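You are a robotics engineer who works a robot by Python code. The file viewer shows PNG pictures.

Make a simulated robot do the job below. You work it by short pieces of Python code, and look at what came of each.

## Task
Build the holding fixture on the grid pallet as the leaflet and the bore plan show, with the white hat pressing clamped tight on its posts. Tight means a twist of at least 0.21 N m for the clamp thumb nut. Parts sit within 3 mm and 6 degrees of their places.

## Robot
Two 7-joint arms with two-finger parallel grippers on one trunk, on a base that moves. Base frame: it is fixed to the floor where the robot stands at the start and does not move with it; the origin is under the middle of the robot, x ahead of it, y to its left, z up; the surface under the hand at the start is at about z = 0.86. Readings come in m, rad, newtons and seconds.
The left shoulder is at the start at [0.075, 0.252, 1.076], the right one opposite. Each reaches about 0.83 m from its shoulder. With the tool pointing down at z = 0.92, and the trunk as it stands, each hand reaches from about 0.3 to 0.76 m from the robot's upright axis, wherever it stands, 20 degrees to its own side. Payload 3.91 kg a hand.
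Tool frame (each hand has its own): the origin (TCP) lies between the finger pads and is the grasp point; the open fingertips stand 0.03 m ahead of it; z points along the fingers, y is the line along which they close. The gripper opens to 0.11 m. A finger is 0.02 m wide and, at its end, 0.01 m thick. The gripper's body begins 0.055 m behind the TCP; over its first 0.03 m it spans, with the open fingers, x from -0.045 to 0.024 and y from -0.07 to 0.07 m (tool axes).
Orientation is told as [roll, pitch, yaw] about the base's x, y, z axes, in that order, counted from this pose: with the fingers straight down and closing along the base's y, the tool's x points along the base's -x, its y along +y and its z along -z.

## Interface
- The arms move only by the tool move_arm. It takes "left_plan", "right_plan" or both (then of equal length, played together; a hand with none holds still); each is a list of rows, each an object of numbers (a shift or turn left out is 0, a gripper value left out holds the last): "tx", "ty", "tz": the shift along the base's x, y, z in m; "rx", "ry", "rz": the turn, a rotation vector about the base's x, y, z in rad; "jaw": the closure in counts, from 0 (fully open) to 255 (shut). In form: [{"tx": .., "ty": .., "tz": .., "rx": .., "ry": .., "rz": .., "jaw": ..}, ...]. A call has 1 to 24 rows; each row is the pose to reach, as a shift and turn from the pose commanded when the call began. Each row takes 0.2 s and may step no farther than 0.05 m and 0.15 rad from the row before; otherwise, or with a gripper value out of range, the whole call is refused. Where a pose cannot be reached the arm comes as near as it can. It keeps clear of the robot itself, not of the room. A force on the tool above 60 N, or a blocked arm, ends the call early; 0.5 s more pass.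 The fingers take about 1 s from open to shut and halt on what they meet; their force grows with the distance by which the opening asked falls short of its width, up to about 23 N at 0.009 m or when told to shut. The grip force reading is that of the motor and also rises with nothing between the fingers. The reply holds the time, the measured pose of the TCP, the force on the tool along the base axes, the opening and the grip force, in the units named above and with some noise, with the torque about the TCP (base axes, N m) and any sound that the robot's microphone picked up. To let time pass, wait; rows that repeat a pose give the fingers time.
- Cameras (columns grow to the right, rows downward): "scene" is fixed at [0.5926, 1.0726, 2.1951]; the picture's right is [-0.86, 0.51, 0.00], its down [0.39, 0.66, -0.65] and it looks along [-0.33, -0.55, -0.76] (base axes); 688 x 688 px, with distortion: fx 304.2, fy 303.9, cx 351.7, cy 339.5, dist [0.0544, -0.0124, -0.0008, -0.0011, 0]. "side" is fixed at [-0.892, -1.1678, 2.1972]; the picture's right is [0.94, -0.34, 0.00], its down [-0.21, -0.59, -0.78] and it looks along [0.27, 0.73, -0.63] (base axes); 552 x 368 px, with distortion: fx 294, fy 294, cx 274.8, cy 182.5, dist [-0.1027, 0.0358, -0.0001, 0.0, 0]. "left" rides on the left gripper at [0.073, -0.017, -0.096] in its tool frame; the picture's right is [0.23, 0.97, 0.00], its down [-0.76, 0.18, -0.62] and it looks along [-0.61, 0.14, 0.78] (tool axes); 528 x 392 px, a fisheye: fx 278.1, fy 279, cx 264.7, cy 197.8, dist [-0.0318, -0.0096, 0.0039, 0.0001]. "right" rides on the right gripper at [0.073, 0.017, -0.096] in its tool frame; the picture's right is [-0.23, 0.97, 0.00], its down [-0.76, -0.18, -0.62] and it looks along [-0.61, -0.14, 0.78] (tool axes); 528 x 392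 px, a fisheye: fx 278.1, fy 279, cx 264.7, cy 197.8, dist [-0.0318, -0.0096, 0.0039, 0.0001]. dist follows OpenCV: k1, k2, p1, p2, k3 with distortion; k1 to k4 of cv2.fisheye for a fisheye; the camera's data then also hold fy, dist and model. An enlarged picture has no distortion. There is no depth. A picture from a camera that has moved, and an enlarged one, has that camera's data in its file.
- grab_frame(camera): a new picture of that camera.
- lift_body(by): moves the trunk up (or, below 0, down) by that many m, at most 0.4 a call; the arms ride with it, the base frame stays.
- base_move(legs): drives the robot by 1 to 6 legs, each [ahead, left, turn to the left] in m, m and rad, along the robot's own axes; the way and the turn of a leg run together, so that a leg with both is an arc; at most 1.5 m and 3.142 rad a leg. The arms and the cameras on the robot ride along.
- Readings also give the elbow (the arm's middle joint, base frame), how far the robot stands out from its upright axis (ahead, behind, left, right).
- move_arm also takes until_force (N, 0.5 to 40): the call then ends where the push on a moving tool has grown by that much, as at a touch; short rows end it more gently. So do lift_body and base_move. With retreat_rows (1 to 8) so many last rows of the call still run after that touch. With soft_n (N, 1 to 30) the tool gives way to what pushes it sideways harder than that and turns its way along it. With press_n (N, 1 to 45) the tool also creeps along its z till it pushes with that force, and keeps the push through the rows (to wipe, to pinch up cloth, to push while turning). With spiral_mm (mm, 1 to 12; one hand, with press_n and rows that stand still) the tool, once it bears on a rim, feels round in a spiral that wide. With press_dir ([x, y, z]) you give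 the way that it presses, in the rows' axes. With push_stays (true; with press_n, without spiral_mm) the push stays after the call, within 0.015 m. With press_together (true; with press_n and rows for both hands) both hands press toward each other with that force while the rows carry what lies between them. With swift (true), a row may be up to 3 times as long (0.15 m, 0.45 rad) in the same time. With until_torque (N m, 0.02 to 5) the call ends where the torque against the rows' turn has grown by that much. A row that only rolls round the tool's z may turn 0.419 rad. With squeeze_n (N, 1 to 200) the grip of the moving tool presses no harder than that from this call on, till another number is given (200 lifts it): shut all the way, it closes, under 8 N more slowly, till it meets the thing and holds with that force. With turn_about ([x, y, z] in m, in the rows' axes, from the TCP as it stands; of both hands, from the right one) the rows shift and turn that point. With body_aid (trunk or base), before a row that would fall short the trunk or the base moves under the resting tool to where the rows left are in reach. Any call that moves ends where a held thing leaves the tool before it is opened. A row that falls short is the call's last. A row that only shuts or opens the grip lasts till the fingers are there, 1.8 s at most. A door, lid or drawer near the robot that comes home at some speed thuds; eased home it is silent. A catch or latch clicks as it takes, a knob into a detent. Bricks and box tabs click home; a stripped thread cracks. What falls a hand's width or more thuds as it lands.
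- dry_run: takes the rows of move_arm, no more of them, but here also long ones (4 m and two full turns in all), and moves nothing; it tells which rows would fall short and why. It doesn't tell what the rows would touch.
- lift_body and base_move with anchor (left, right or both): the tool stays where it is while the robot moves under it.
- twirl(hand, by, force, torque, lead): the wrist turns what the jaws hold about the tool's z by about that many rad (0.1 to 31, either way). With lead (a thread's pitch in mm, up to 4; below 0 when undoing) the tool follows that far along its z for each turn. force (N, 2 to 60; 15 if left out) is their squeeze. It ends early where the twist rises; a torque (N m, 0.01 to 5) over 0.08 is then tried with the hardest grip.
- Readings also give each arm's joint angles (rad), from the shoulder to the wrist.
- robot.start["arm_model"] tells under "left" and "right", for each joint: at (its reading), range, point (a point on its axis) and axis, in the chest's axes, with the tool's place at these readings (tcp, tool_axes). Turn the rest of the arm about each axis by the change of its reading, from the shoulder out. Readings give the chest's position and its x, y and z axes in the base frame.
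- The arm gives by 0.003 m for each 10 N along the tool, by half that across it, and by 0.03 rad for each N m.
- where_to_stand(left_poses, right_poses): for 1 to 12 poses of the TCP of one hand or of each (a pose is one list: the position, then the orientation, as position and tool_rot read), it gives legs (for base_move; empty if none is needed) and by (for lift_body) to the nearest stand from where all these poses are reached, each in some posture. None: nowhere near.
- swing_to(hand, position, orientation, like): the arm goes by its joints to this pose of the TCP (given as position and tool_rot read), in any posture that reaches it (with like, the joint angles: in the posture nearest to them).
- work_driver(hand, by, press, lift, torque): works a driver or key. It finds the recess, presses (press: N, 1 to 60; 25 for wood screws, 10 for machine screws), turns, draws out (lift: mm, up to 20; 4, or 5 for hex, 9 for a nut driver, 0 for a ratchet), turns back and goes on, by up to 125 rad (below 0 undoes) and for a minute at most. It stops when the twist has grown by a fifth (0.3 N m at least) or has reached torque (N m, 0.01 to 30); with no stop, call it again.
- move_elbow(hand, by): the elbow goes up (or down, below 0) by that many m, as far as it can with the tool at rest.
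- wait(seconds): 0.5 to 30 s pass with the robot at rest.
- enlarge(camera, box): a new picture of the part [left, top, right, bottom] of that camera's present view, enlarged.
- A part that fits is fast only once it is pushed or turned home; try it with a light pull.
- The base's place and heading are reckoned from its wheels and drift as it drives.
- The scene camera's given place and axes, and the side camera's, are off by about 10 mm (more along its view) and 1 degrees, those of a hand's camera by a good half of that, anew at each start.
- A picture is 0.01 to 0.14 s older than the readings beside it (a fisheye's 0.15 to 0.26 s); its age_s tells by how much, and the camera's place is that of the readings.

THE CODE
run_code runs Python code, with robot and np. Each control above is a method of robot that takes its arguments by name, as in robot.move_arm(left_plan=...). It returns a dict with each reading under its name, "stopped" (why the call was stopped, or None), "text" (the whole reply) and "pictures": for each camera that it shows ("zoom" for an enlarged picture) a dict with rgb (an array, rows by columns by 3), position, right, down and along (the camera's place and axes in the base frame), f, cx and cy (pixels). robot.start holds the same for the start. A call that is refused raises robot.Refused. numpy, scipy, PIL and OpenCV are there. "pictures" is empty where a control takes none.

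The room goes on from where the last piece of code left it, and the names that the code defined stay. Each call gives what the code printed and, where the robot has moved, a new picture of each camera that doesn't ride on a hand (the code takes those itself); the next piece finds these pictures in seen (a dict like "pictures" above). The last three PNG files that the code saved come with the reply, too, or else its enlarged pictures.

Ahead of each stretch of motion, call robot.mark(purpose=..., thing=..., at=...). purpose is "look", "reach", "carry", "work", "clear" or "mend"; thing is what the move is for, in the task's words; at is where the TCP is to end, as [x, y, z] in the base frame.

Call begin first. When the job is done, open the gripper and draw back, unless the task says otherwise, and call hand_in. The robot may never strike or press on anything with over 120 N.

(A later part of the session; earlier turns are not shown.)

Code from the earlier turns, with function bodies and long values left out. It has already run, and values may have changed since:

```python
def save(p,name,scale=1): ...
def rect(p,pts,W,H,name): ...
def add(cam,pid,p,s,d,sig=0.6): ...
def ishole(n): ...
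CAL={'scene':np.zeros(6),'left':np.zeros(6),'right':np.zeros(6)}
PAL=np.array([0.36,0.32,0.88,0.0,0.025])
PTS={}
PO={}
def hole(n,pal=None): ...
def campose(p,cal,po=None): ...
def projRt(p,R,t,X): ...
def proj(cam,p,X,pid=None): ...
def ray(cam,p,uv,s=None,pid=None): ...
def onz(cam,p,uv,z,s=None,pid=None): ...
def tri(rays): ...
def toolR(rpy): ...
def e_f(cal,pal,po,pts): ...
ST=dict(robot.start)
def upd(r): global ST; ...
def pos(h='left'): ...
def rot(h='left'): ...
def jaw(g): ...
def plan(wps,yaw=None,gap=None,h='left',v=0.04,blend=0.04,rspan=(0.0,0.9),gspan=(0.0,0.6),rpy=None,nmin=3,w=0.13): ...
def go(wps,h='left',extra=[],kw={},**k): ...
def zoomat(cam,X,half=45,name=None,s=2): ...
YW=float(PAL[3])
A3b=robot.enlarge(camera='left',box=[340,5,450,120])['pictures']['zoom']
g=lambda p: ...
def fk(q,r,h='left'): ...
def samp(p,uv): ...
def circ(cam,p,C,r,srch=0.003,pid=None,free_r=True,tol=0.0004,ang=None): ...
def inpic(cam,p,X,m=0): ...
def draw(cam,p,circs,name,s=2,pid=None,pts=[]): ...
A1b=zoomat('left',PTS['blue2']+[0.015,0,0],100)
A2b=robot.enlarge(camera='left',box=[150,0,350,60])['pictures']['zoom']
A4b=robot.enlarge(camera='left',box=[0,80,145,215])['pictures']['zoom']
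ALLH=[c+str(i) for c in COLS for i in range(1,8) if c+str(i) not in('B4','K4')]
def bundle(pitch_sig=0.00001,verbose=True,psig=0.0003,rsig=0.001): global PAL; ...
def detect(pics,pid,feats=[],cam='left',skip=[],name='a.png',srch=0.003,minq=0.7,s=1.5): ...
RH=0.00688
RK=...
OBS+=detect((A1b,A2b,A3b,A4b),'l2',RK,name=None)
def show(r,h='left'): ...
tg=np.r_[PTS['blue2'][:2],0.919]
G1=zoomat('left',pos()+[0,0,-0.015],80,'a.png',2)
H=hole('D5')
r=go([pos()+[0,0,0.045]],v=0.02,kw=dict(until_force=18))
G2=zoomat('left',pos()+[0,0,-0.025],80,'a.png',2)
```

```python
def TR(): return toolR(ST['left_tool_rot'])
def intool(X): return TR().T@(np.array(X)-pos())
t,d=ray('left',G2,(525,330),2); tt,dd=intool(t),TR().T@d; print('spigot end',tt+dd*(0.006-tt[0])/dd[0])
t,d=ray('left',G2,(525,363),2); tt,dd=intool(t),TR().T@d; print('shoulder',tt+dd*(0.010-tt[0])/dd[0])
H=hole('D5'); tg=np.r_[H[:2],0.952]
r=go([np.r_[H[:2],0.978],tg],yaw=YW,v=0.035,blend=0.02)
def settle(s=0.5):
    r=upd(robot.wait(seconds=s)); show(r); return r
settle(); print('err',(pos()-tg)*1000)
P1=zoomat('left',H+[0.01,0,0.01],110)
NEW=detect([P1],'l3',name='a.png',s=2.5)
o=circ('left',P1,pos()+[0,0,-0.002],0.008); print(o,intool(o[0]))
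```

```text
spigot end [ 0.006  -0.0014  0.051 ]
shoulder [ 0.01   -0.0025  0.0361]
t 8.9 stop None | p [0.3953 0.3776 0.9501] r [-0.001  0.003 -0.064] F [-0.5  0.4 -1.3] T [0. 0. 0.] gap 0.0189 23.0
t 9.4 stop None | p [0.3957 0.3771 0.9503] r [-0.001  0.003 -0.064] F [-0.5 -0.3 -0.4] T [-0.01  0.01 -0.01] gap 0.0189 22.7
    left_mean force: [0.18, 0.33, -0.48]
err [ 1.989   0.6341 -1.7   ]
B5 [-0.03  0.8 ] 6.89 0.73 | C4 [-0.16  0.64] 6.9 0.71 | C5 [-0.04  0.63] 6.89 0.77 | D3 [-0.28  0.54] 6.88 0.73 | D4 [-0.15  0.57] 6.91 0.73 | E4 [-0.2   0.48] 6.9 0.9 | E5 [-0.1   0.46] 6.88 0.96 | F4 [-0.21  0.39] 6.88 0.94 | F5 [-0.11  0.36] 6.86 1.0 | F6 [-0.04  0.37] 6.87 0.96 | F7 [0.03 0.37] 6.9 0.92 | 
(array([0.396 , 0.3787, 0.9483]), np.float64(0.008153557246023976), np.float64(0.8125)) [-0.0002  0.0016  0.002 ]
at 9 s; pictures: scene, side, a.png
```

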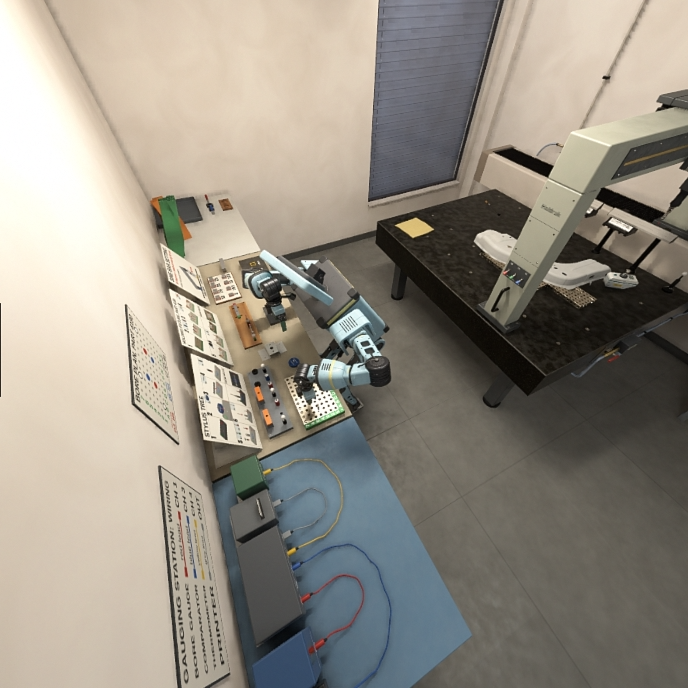

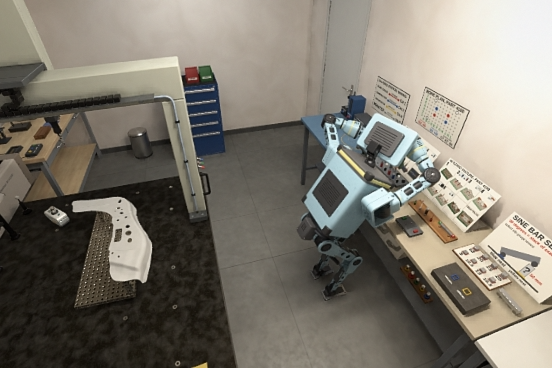

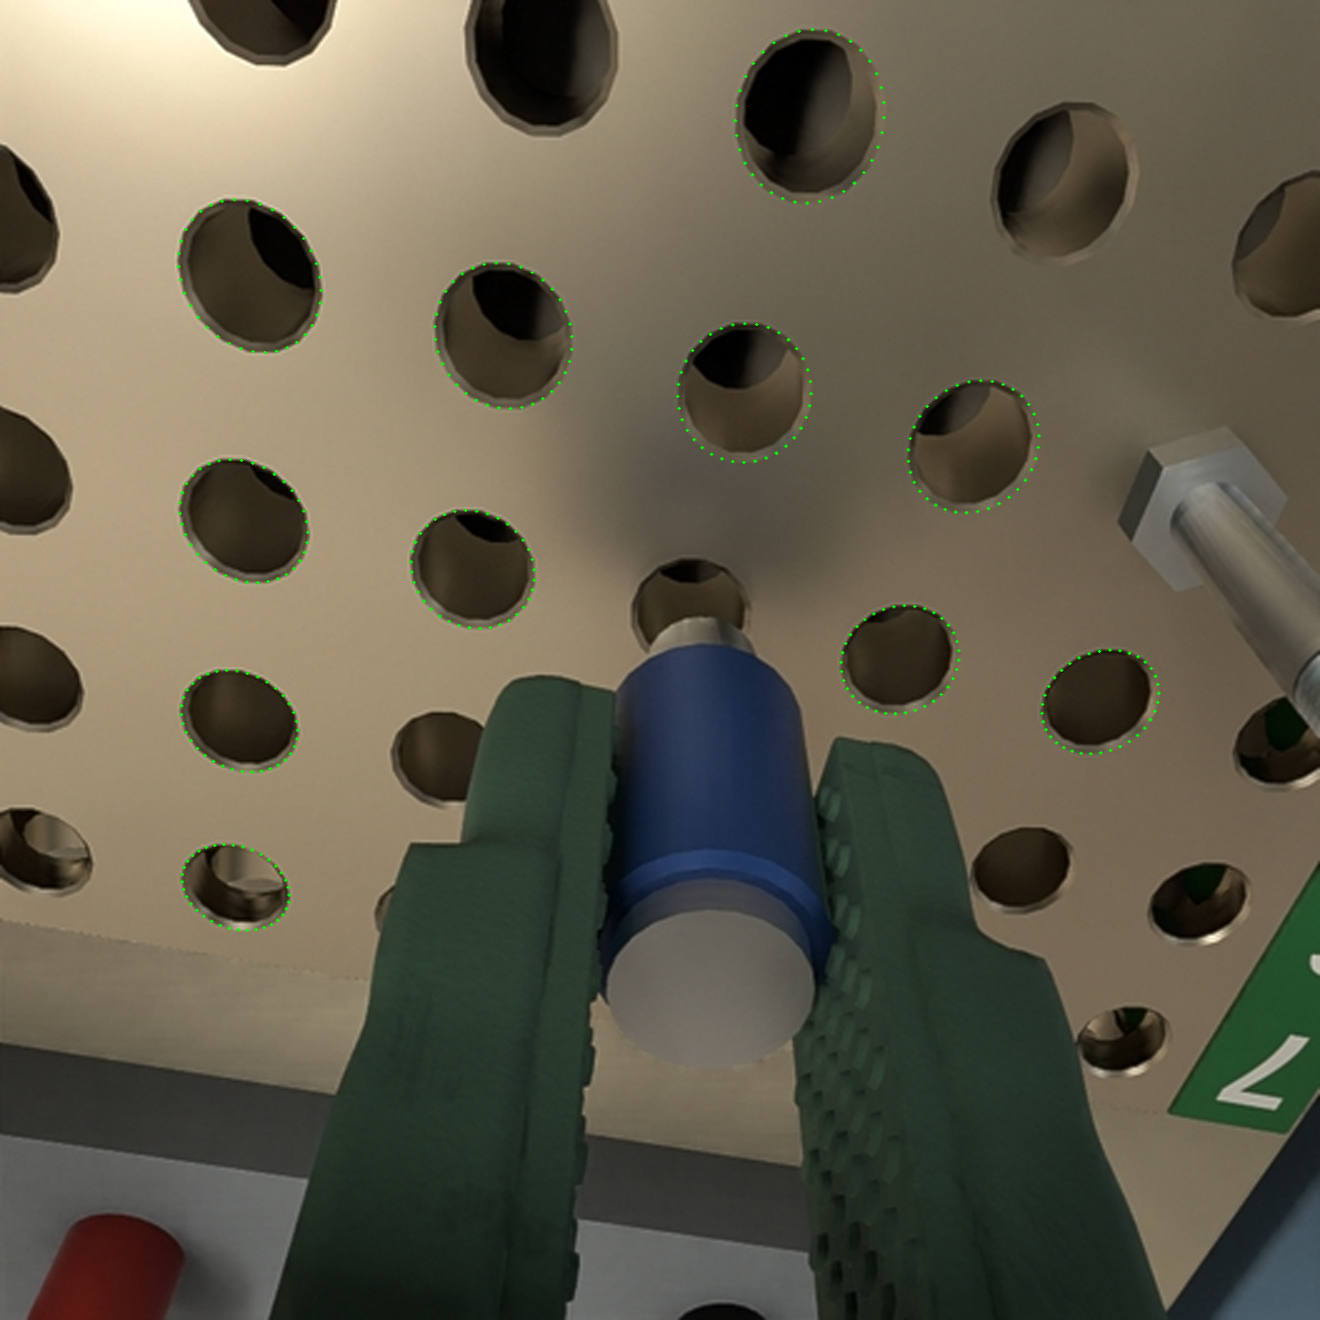

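```python
OBS+=NEW
def held(p,z0,r,srch=0.003,ang=None):
    """3d centre of a held horizontal circle of known radius, using its apparent size"""
    o=circ('left',p,z0,r,srch,ang=ang); t=campose(p,CAL['left'])[1]
    return t+(o[0]-t)*r/o[1],o[2]
P2=zoomat('left',pos()+[0,0,-0.02],55)
c,q=held(P2,pos()+[0,0.001,-0.0005],0.00797); print(c,q,intool(c))
ob=circ('left',P2,c-[0,0,0.040],0.00997,0.002,free_r=False,ang=np.linspace(np.pi-1.1,np.pi+1.3,40)); print(ob)
draw('left',P2,[(c,0.008),ob[:2]],'a.png',2)
dH=np.array([-0.00007,0.00055])
corr=H[:2]+dH-(c[:2]+ob[0][:2])/2; print('corr',corr*1000)
```

```text
[0.3947 0.3785 0.95  ] 0.9375 [0.0011 0.0013 0.0003]
(array([0.3945, 0.3784, 0.91  ]), np.float64(0.009969956964870392), np.float64(0.975))
corr [-0.9498 -1.4216]
at 9 s; pictures: a.png
```

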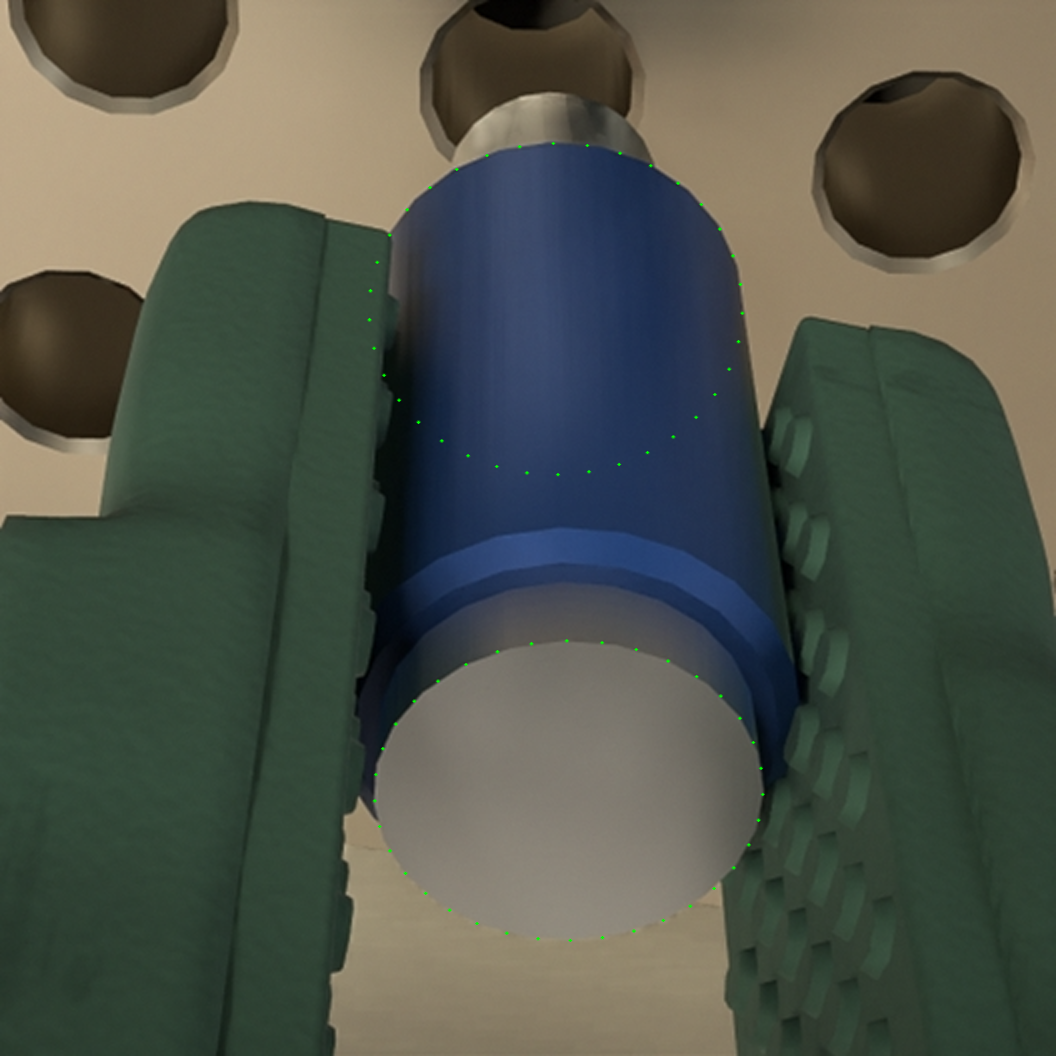

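```python
def rel(rows,h='left',**kw):
    rows=[{k:float(v) for k,v in q.items()} for q in rows]
    r=upd(robot.move_arm(**{h+'_plan':rows},**kw)); show(r,h); return r
p_=pos().copy(); dz=PAL[2]+0.040-c[2]; print(dz, p_[:2]+corr, p_[2]+dz)
r=rel([dict(tx=corr[0],ty=corr[1],tz=-0.004),dict(tx=corr[0],ty=corr[1],tz=dz+0.004),dict(tx=corr[0],ty=corr[1],tz=dz),dict(tx=corr[0],ty=corr[1],tz=dz-0.002)],until_force=10)
```

```text
-0.026158345490369883 [0.3948 0.3757] 0.9241416545096302
t 11.0 stop None | p [0.3938 0.3748 0.925 ] r [ 0.006  0.002 -0.065] F [-1.5  4.3  5.4] T [0.13 0.01 0.01] gap 0.0189 22.8
at 11 s; pictures: scene, side
```

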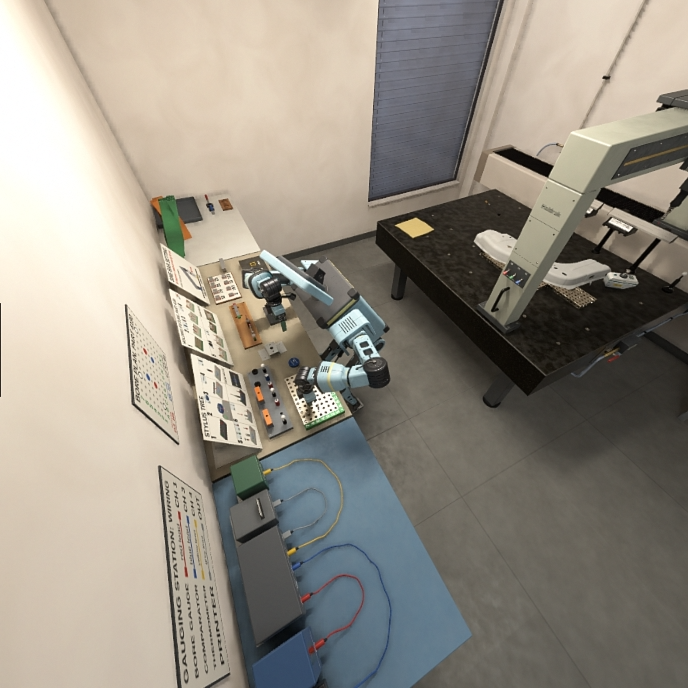

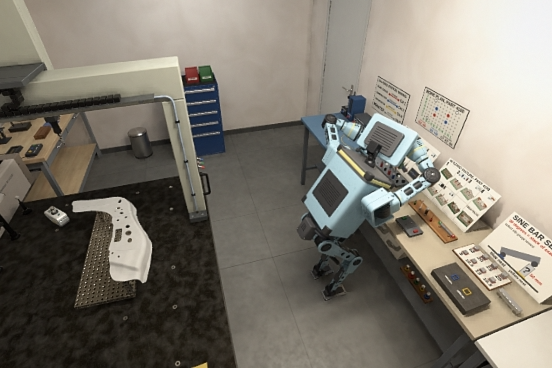

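```python
robot.mark(purpose='work',thing='blue post',at=[0.3942,0.3755,0.924])
r=rel([dict(ty=0.0013,tz=-0.002),dict(ty=0.0015,tz=-0.004),dict(ty=0.0015,tz=-0.004)])
P3=zoomat('left',pos()+[0,0,-0.02],70)
c,q=held(P3,pos()+[-.001,0.001,-0.0005],0.00797); print(c,q,intool(c))
draw('left',P3,[(c,0.008),(H,0.01)],'a.png',2)
```

```text
t 11.7 stop None | p [0.3938 0.375  0.9249] r [ 0.005  0.    -0.065] F [-3.6  1.2 15.4] T [ 0.02  0.03 -0.02] gap 0.0189 23.3
[0.3943 0.3768 0.9245] 0.8958333333333334 [-0.0004  0.0019  0.0005]
at 12 s; pictures: scene, side, a.png
```

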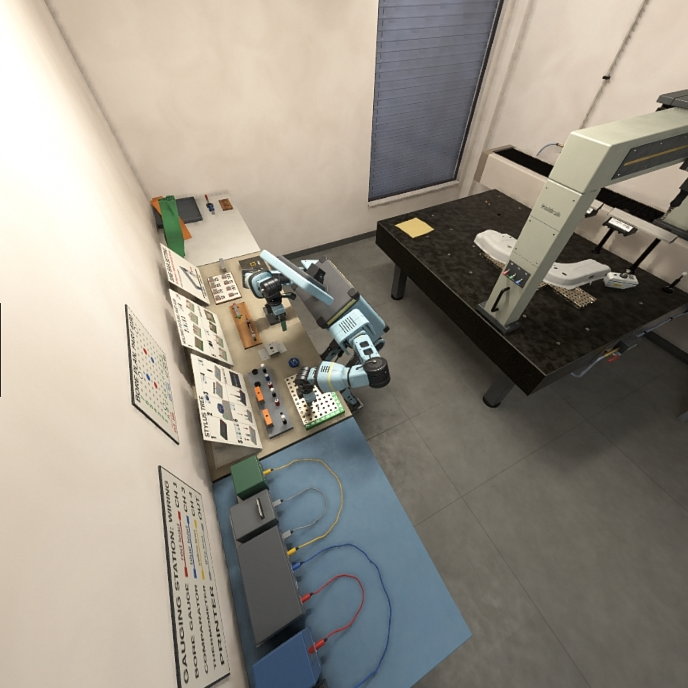

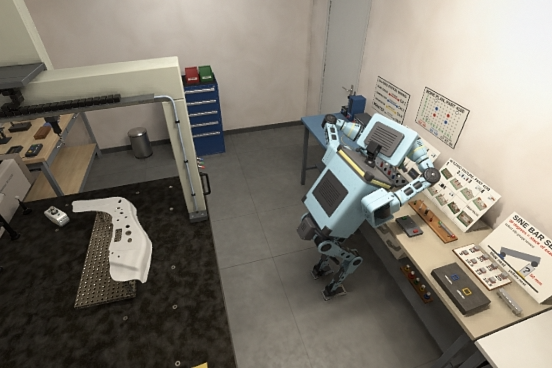

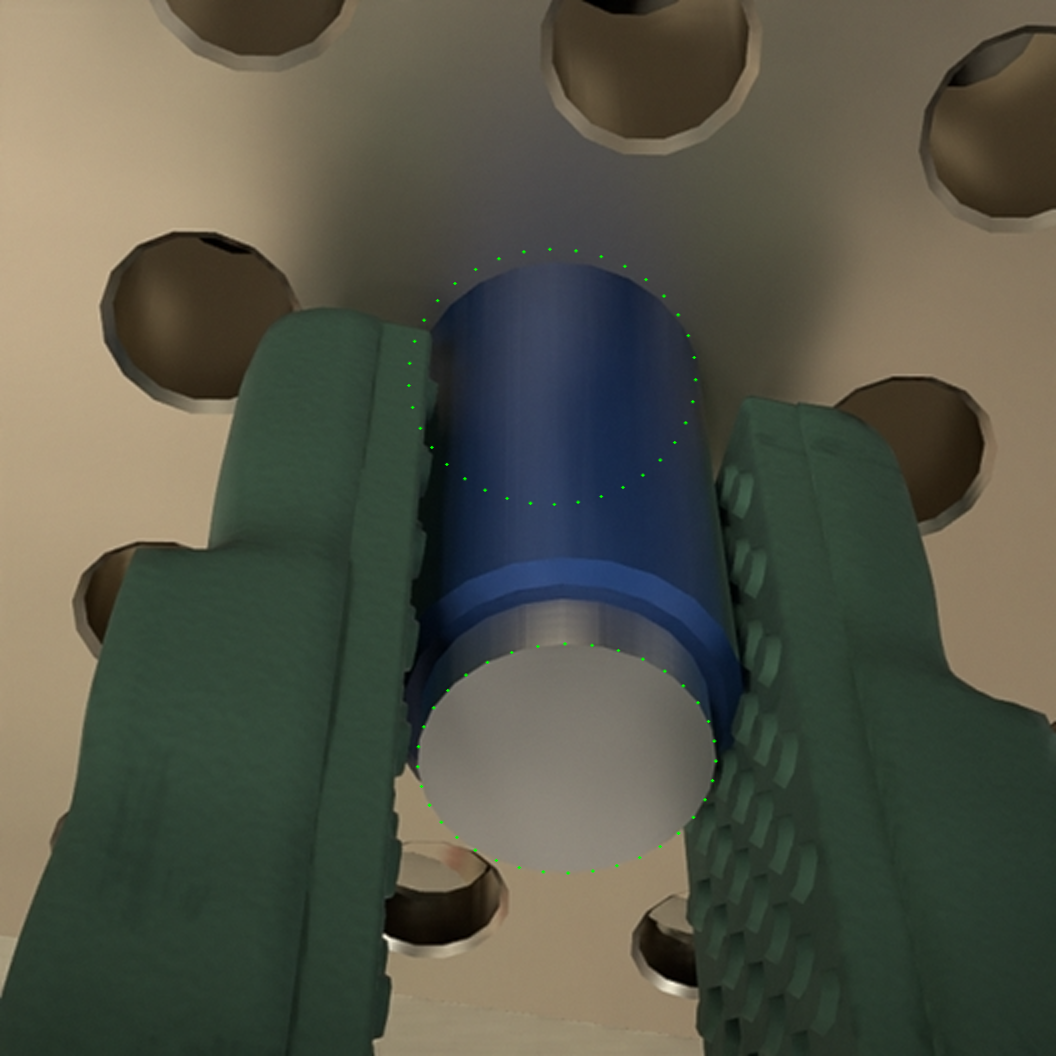

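```python
r=rel([dict(ty=-0.001,tz=0.004),dict(ty=-0.002,tz=0.008),dict(ty=-0.002,tz=0.008),dict(ty=-0.002,tz=0.008)])
```

```text
t 12.6 stop None | p [0.394  0.376  0.9261] r [ 0.006  0.008 -0.063] F [-1.3  2.4 -1.8] T [ 0.1   0.1  -0.02] gap 0.0189 22.8
    left_mean force: [-1.89, 3.44, -1.73]
at 13 s; pictures: scene, side
```

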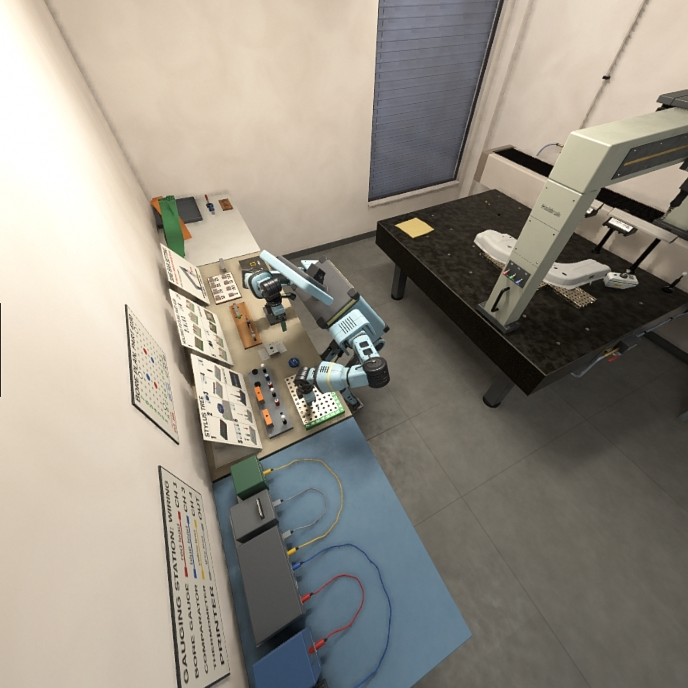

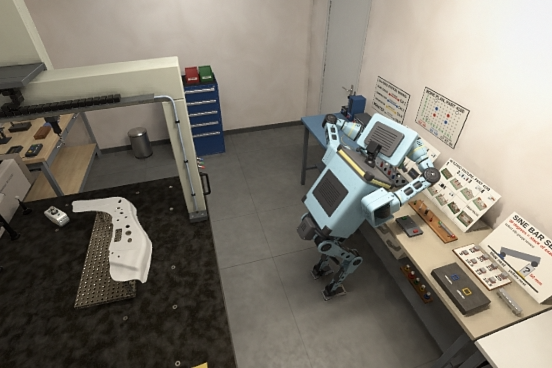

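```python
P3=zoomat('left',pos()+[0,0,-0.02],70)
c,q=held(P3,pos()+[-.001,0.001,-0.0005],0.00797); print(c,q,intool(c))
r=rel([dict(tx=-0.0004,ty=0.0006,tz=0.002)]*3)
P3=zoomat('left',pos()+[0,0,-0.02],70)
c,q=held(P3,pos()+[-.001,0.001,-0.0005],0.00797); print(c,q,intool(c))
draw('left',P3,[(c,0.008),(H,0.01)],'a.png',1.5)
```

```text
[0.3957 0.3755 0.9236] 0.8958333333333334 [-0.0018 -0.0004  0.0025]
t 13.3 stop None | p [0.3946 0.3752 0.9292] r [ 0.004  0.005 -0.064] F [-1.8  1.5 -1.7] T [ 0.05  0.13 -0.03] gap 0.0189 23.1
    left_mean force: [-1.81, 1.46, -1.6]
[0.3943 0.3762 0.9288] 0.9166666666666666 [0.0004 0.001  0.0004]
at 13 s; pictures: scene, side, a.png
```

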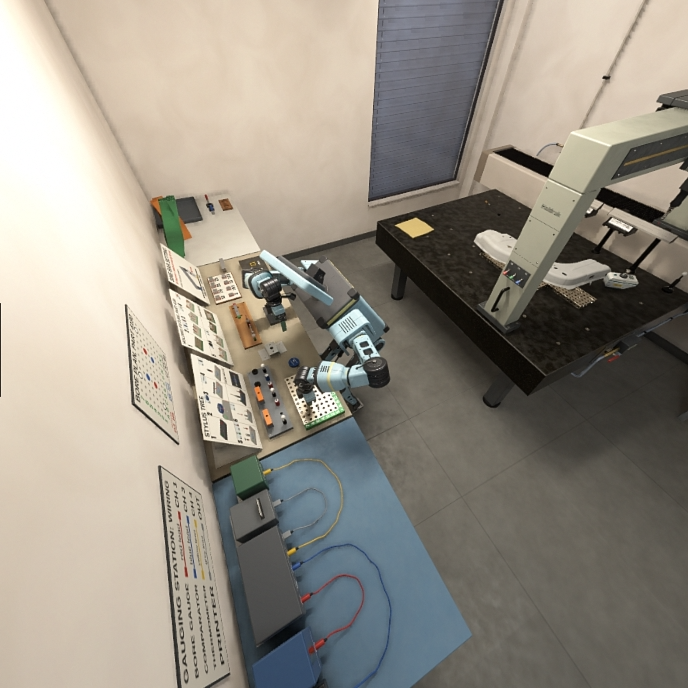

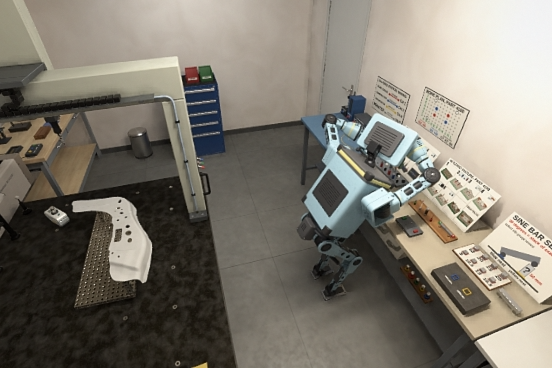

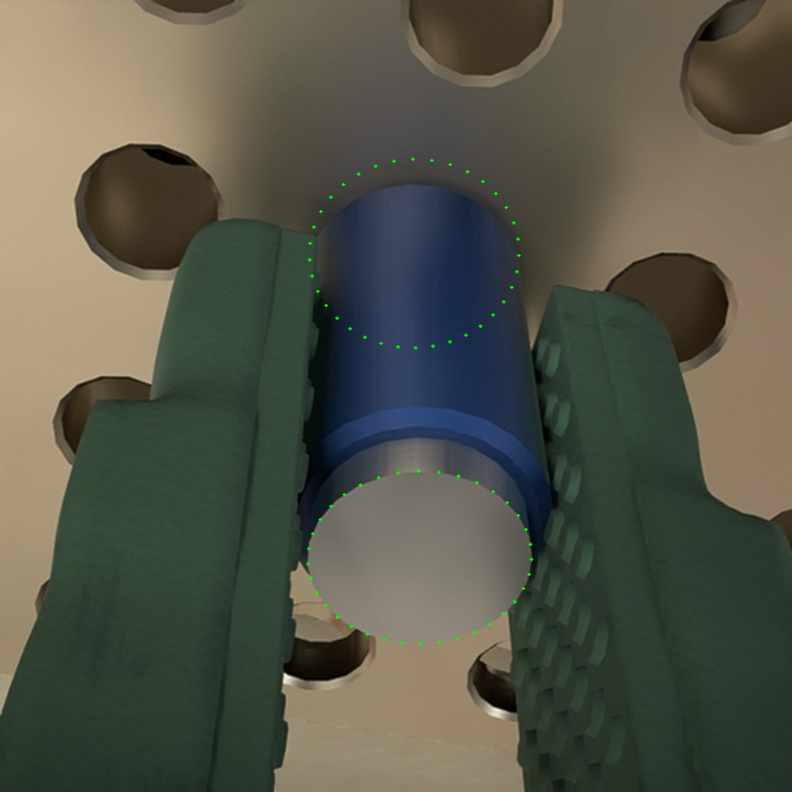

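```python
r=rel([dict(tz=0.007),dict(tz=0.015)])
tg=np.array([0.3942,0.3755]); d=tg-pos()[:2]+[0,0.002]; dz=0.9249-pos()[2]; print(d,dz)
r=rel([dict(tx=d[0],ty=d[1],tz=-0.004),dict(tx=d[0],ty=d[1],tz=dz+0.004),dict(tx=d[0],ty=d[1],tz=dz)],until_force=10)
r=rel([dict()]*8,press_n=32)
P3=zoomat('left',pos()+[0,0,-0.02],70)
c,q=held(P3,pos()+[-.001,0.001,-0.0005],0.00797); print(c,q,intool(c))
```

```text
t 14.1 stop None | p [0.3951 0.3728 0.9456] r [ 0.001  0.003 -0.065] F [-0.4 -0.9  0.4] T [0.   0.01 0.  ] gap 0.0189 22.9
[-0.0009  0.0047] -0.02069999999999994
t 15.3 stop stopped in row 2 (left hand): the force on the tool changed by as much as was asked; the commanded pose now lies on the row's line, as far along as the tool got | p [0.3938 0.3782 0.9412] r [ 0.001  0.003 -0.065] F [ 0.7 -0.1  0.7] T [0.02 0.   0.  ] gap 0.0189 23.3
    stopped in row 2 (left hand): the force on the tool changed by as much as was asked; the commanded pose now lies on the row's line, as far along as the tool got
t 17.3 stop None | p [0.3942 0.3792 0.9284] r [ 0.007 -0.006 -0.064] F [ 0.2  0.4 17.6] T [0.12 0.01 0.02] gap 0.0193 23.1
    left_mean force: [-0.66, 0.92, 20.0]
[0.3937 0.3806 0.9261] 0.2916666666666667 [0.0006 0.0014 0.0023]
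at 17 s; pictures: scene, side, 077_zoom.png
```

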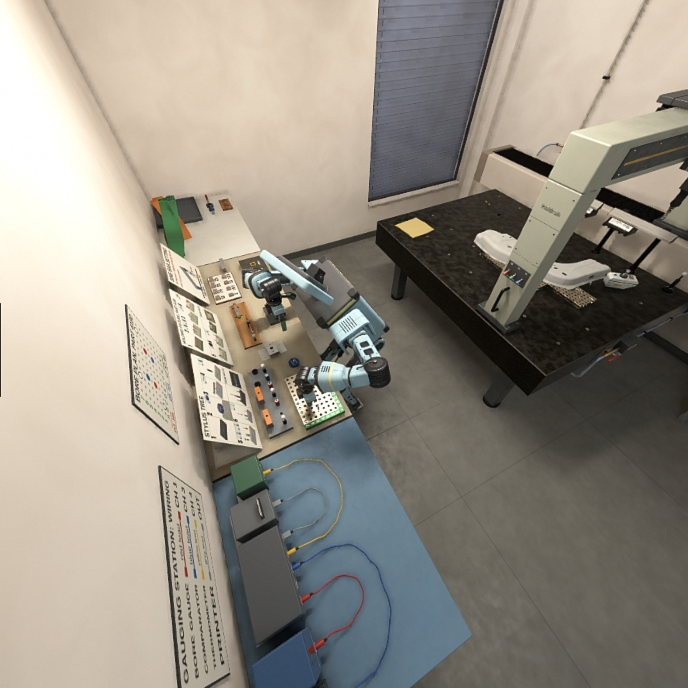

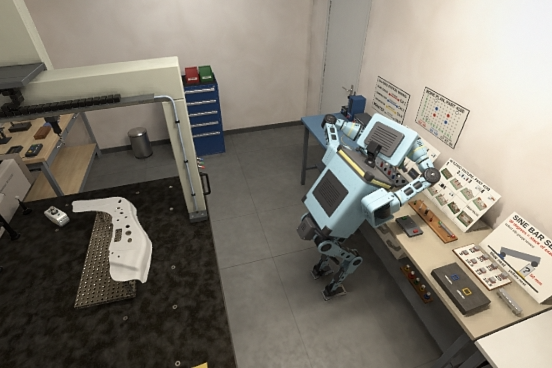

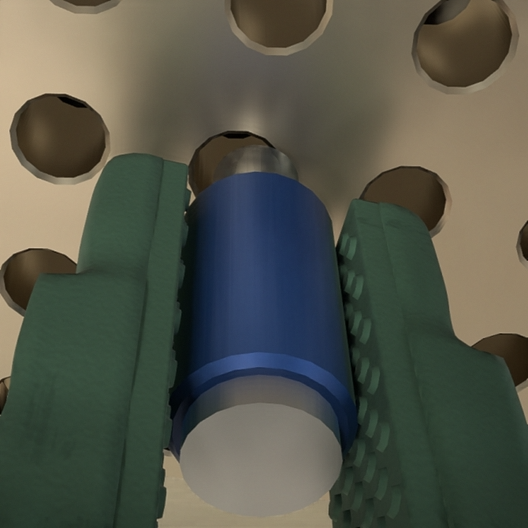

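```python
robot.mark(purpose='mend',thing='blue post',at=[0.3942,0.3755,0.917])
r=rel([dict(tz=0.006),dict(tz=0.010,ty=-0.001),dict(tz=0.010,ty=-0.0037)])
settle()
def holeoff(p,target,skip=[],rad=0.06):
    ds=[]
    for n in ALLH:
        X=hole(n)
        if n in skip or np.linalg.norm(X[:2]-np.array(target)[:2])>rad or not inpic('left',p,X,0.0076): continue
        o=circ('left',p,X,RH,0.0016)
        if o and o[2]>=0.7 and abs(o[1]-RH)<0.00012: ds.append((o[0]-X)[:2])
    ds=np.array(ds); print('holes',len(ds),np.median(ds,0)*1000,ds.std(0)*1000); return np.median(ds,0)
NEAR=np.linspace(np.pi-1.0,np.pi+1.2,40)
def measure_post(n,ztop=-0.0003,skip=[],name='a.png'):
    H=hole(n); Pw=zoomat('left',H+[0.005,0,0.005],105); dH=holeoff(Pw,H,skip+[n])
    P2=zoomat('left',pos()+[0,0,ztop-0.02],62)
    c,q=held(P2,pos()+[-0.0005,0.001,ztop],0.00797)
    ob=circ('left',P2,c-[0,0,0.040],0.00997,0.002,free_r=False,ang=NEAR)
    print('top',c,round(q,2),'tool',intool(c),'bottom',ob[0],round(ob[2],2))
    draw('left',P2,[(c,0.008),ob[:2]],name,1.5)
    tip=ob[0][:2]+(ob[0][:2]-c[:2])*0.3
    corr=H[:2]+dH-tip; dz=PAL[2]+0.0406-c[2]; print('corr',corr*1000,'dz',dz*1000,'end',pos()+np.r_[corr,dz])
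    return corr,dz
corr,dz=measure_post('D5',0.0125)
```

```text
t 18.2 stop None | p [0.3925 0.3755 0.9308] r [ 0.001  0.003 -0.063] F [-1.1 -0.6 -1.3] T [-0.02  0.02  0.03] gap 0.0193 23.1
t 18.7 stop None | p [0.3926 0.3756 0.9309] r [ 0.001  0.003 -0.066] F [ 0.3 -0.7 -0.5] T [-0.02 -0.01 -0.02] gap 0.0193 22.8
    left_mean force: [0.15, 0.18, -0.4]
holes 9 [ 0.4271 -0.0428] [0.0379 0.0453]
top [0.3946 0.3761 0.9409] 0.94 tool [-0.002   0.0006 -0.01  ] bottom [0.3933 0.3762 0.9009] 0.95
corr [1.2587 0.1655] dz -16.48269055458851 end [0.3939 0.3758 0.9144]
at 19 s; pictures: scene, side, a.png
```

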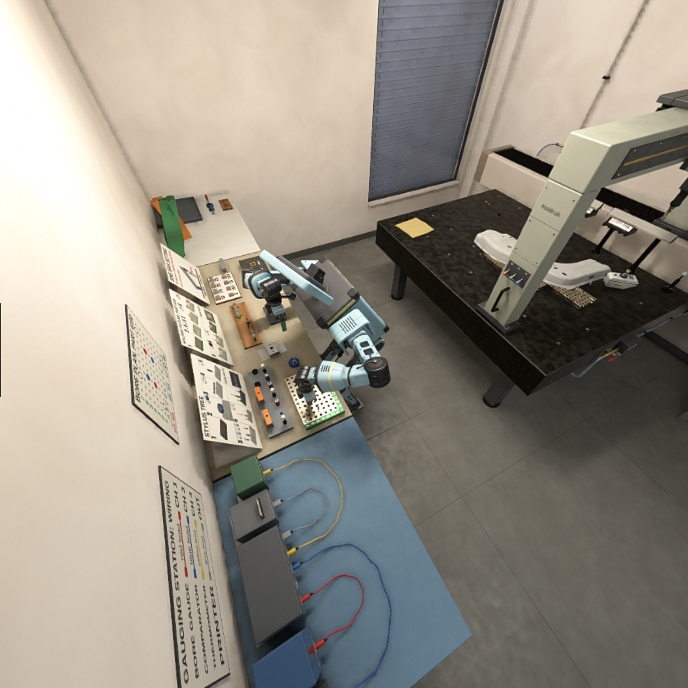

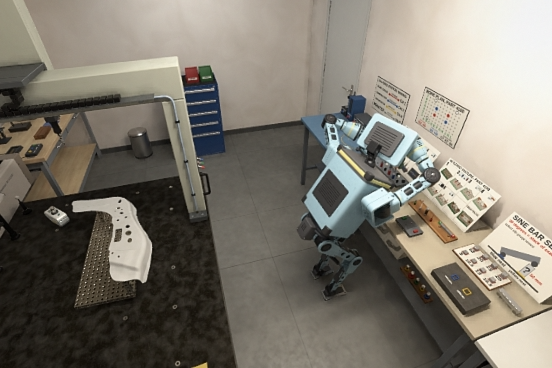

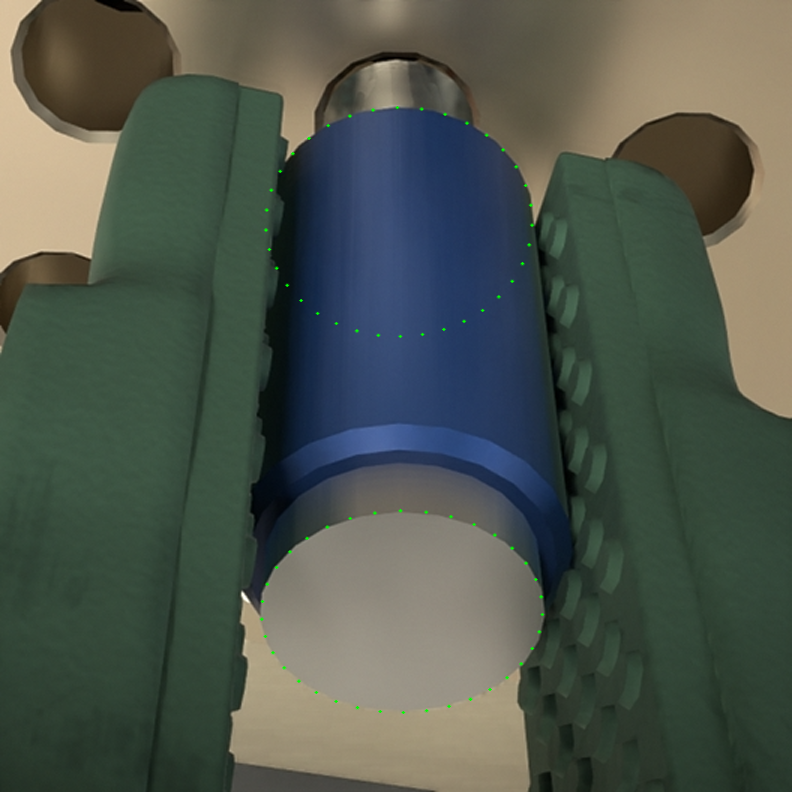

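```python
r=rel([dict(tx=0.0012,ty=0.0002,tz=-0.001),dict(tx=0.0012,ty=0.0002,tz=-0.005),dict(tx=0.0006,ty=0.0002,tz=-0.0145,ry=-0.015)],until_force=6)
```

```text
t 19.9 stop None | p [0.3941 0.3752 0.9155] r [ 0.006 -0.013 -0.066] F [-0.2  2.1  0.7] T [ 0.06 -0.01  0.01] gap 0.0193 22.9
at 20 s; pictures: scene, side
```

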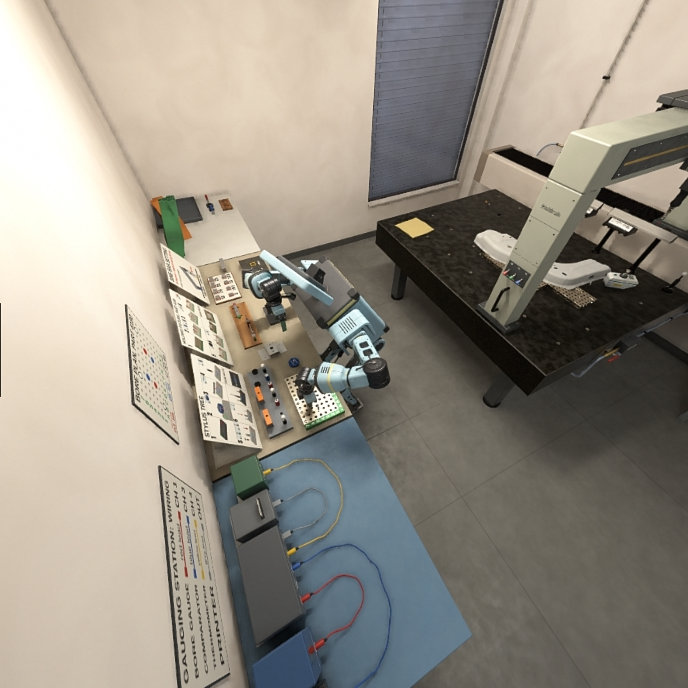

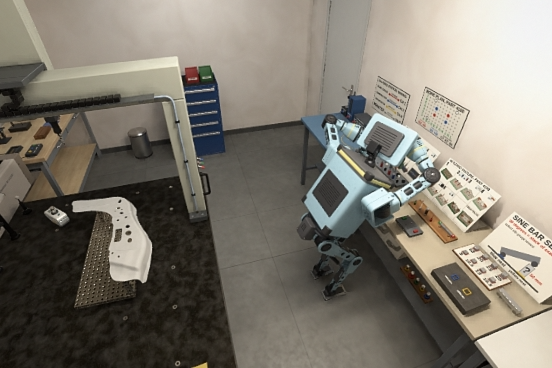

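```python
r=rel([dict(jaw=jaw(0.032)),dict(tz=0.003),dict(tz=0.025,ry=0.013,rx=-0.004),dict(tz=0.044,ry=0.013,rx=-0.004)])
settle()
Pw=zoomat('left',H+[0.005,0,0.015],105); dH=holeoff(Pw,H,['D5','D6','D7'])
P3=zoomat('left',H+[0,0,0.025],50)
c,q=held(P3,H+[0,0,0.0405],0.00797); print(c,q,H)
ob=circ('left',P3,H,0.00997,0.002,free_r=False,ang=NEAR); print(ob,(ob[0]-H)[:2]*1000-dH*1000)
o=circ('left',P3,H+[0,0,0.04],0.00797,0.002); print(o,(o[0]-H)[:2]*1000-dH*1000)
draw('left',P3,[(c,0.008),(H+np.r_[dH,0],0.01)],'a.png',2)
```

```text
t 21.4 stop None | p [0.3936 0.3743 0.9588] r [ 0.     0.    -0.064] F [ 0.3  0.4 -0.9] T [ 0.03 -0.03  0.  ] gap 0.0321 0.0
t 21.9 stop None | p [0.3936 0.3742 0.9585] r [ 0.001  0.    -0.064] F [0.6 0.8 0.7] T [ 0.01 -0.02  0.01] gap 0.0321 0.2
    left_mean force: [-0.16, -0.23, -0.01]
holes 9 [ 0.3589 -1.3191] [0.0723 0.0592]
[0.3938 0.3752 0.9243] 0.9375 [0.3937 0.3765 0.8838]
(array([0.394 , 0.3753, 0.8838]), np.float64(0.009969972847453022), np.float64(1.0)) [-0.0481  0.1623]
(array([0.394 , 0.3753, 0.9238]), np.float64(0.008005047963449379), np.float64(0.9375)) [-0.0283  0.1582]
at 22 s; pictures: scene, side, a.png
```

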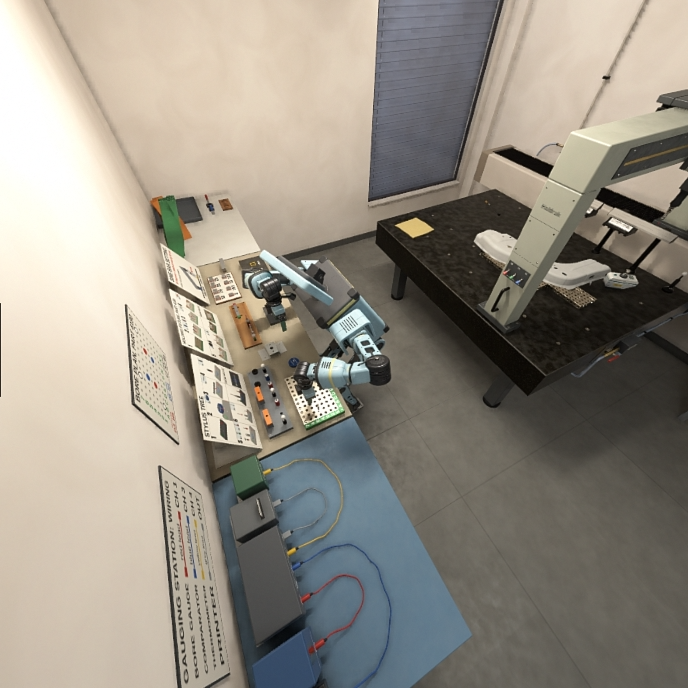

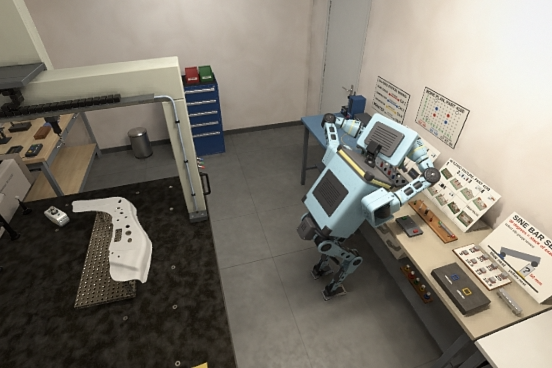

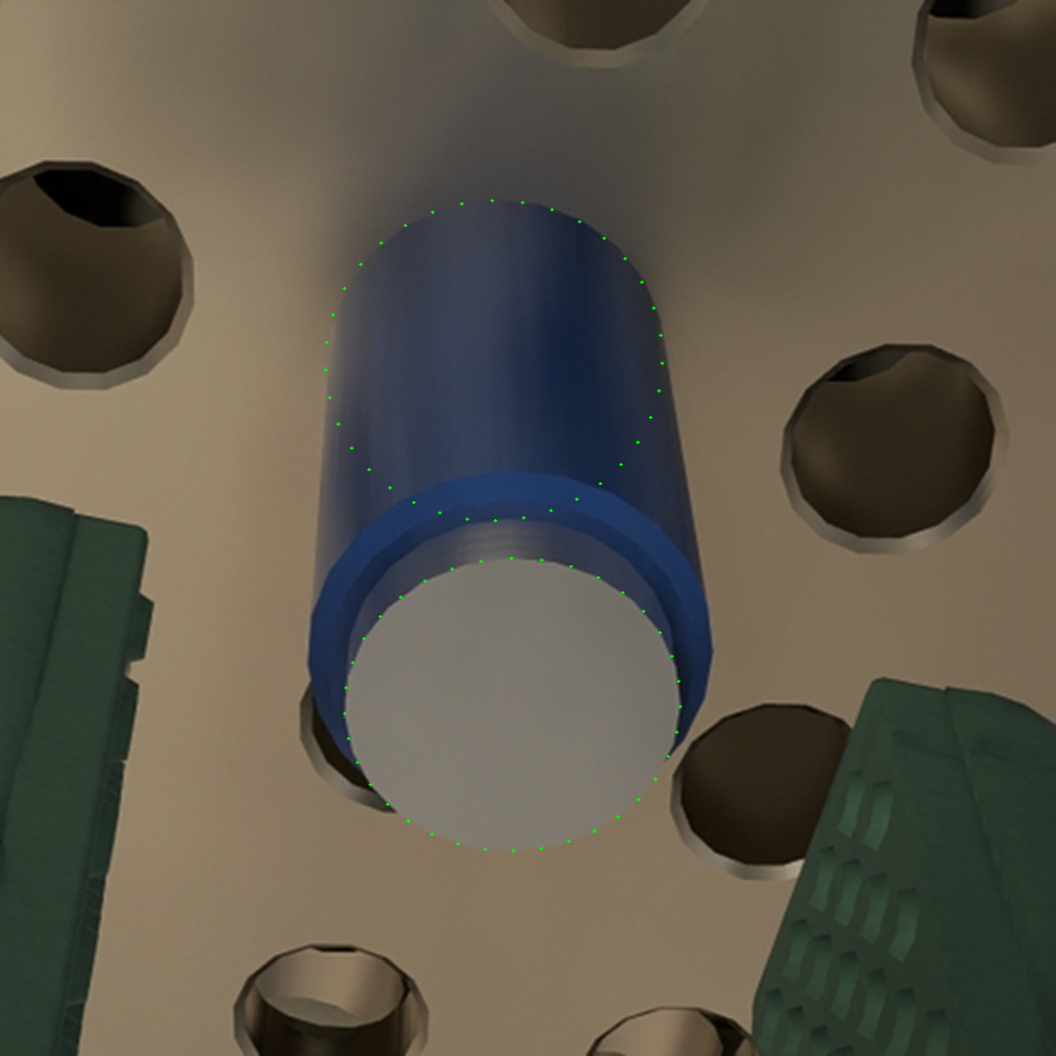

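```python
robot.mark(purpose='work',thing='blue post',at=[0.394,0.3745,0.954])
r=rel([dict(jaw=jaw(0.003))])
r=rel([dict(tz=-0.008)],until_force=4)
z1=pos()[2]
if r['stopped'] or r['left_wrist_force'][2]>2:
    r=rel([dict()]*6,press_n=35)
```

```text
t 22.7 stop None | p [0.3936 0.3742 0.9585] r [ 0.001  0.    -0.064] F [ 0.4 -0.1  0.8] T [-0.01  0.04  0.04] gap 0.0022 0.1
    left_mean force: [0.03, 0.3, -0.27]
t 23.8 stop stopped in row 1 (left hand): the force on the tool changed by as much as was asked; the commanded pose now lies on the row's line, as far along as the tool got | p [0.3939 0.3734 0.9553] r [ 0.001  0.    -0.064] F [-0.1  0.  -0.3] T [-0.02  0.    0.01] gap 0.0022 0.1
    stopped in row 1 (left hand): the force on the tool changed by as much as was asked; the commanded pose now lies on the row's line, as far along as the tool got
t 25.1 stop None | p [0.3937 0.3732 0.9553] r [ 0.008 -0.003 -0.066] F [-3.3  5.  35.2] T [0.07 0.24 0.  ] gap 0.0022 0.1
    left_mean force: [-2.86, 3.27, 25.73]
at 25 s; pictures: scene, side
```

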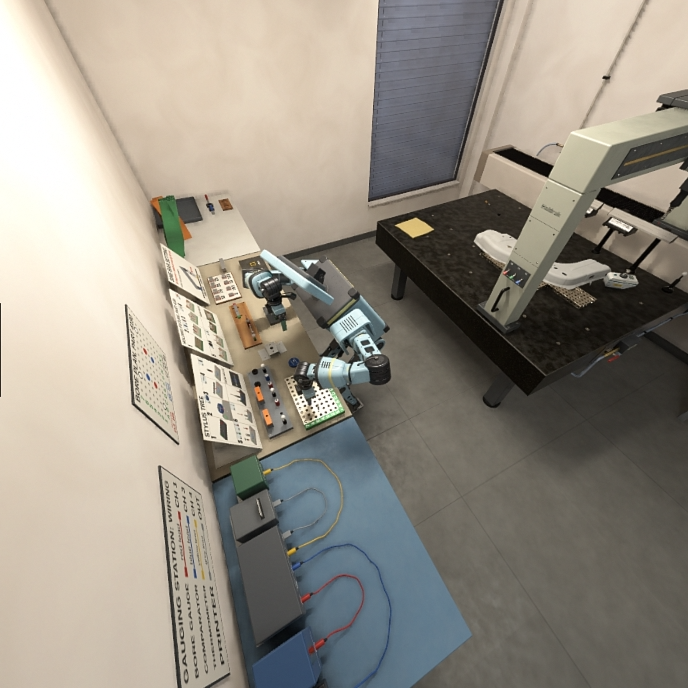

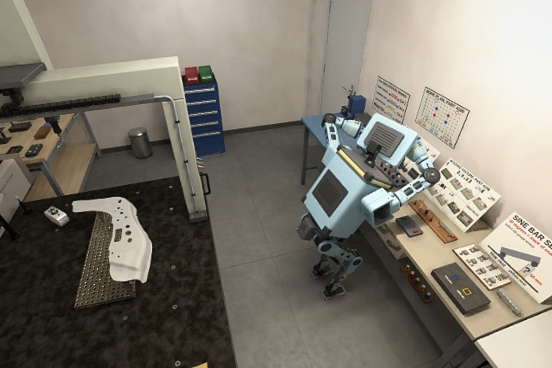

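```python
r=rel([dict(tz=0.008),dict(tz=0.016),dict(tz=0.017,jaw=jaw(0.032)),dict(tz=0.017,ty=0.0005)])
if pos()[2]>0.956 and ST['left_finger_gap']>0.03:
    r=go([[0.3940,0.3757,0.934]],v=0.02,extra=[dict(jaw=255)])
    z1=pos()[2]
    r=rel([dict(tz=0.002),dict(tz=0.004),dict(tz=0.004),dict(tz=0.004)]); print('rose',pos()[2]-z1)
```

```text
t 26.3 stop None | p [0.3941 0.3746 0.9555] r [-0.003  0.001 -0.064] F [ 0.  -0.3 -0.1] T [0.02 0.   0.03] gap 0.0322 0.1
at 26 s; pictures: scene, side
```

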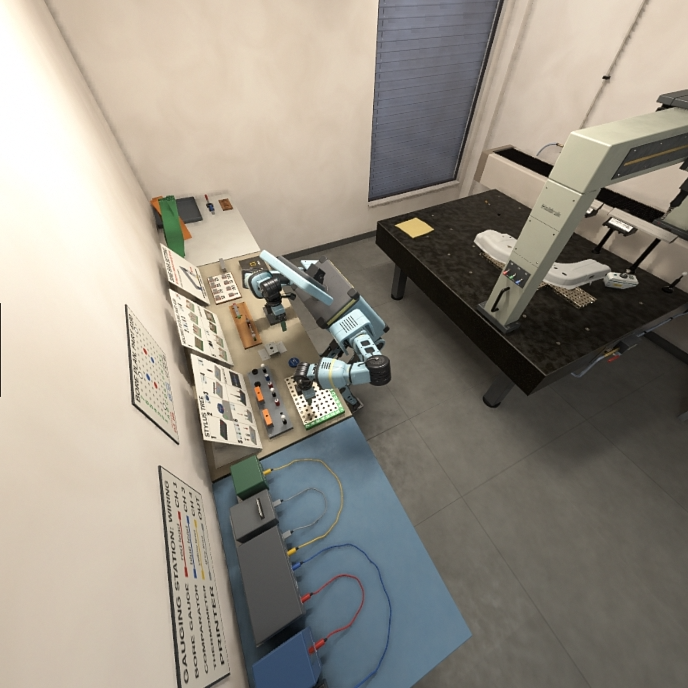

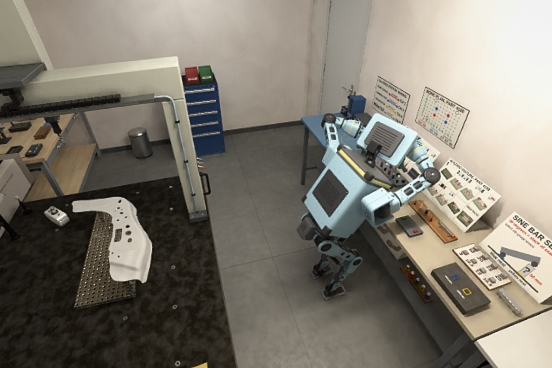

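```python
r=go([[0.3940,0.3757,0.934]],v=0.02,extra=[dict(jaw=255)])
z1=pos()[2]
r=rel([dict(tz=0.002),dict(tz=0.005),dict(tz=0.005),dict(tz=0.005)]); print('rose',pos()[2]-z1)
P3=zoomat('left',H+[0,0,0.025],60)
c,q=held(P3,H+[0,0,0.0425],0.00797); print(c,q,H)
```

```text
t 27.7 stop None | p [0.3949 0.3763 0.9353] r [-0.003  0.003 -0.066] F [-0.3 -0.1 -0.4] T [-0.09  0.01  0.02] gap 0.0187 23.0
t 28.6 stop None | p [0.3951 0.3766 0.9402] r [-0.005 -0.001 -0.066] F [ 1.9 -1.6 -0.4] T [-0.09 -0.11 -0.02] gap 0.0186 23.2
    left_mean force: [1.9, -0.94, -0.87]
rose 0.0049000000000000155
[0.3921 0.3769 0.9264] 0.5208333333333334 [0.3937 0.3765 0.8838]
at 29 s; pictures: scene, side, 104_zoom.png
```

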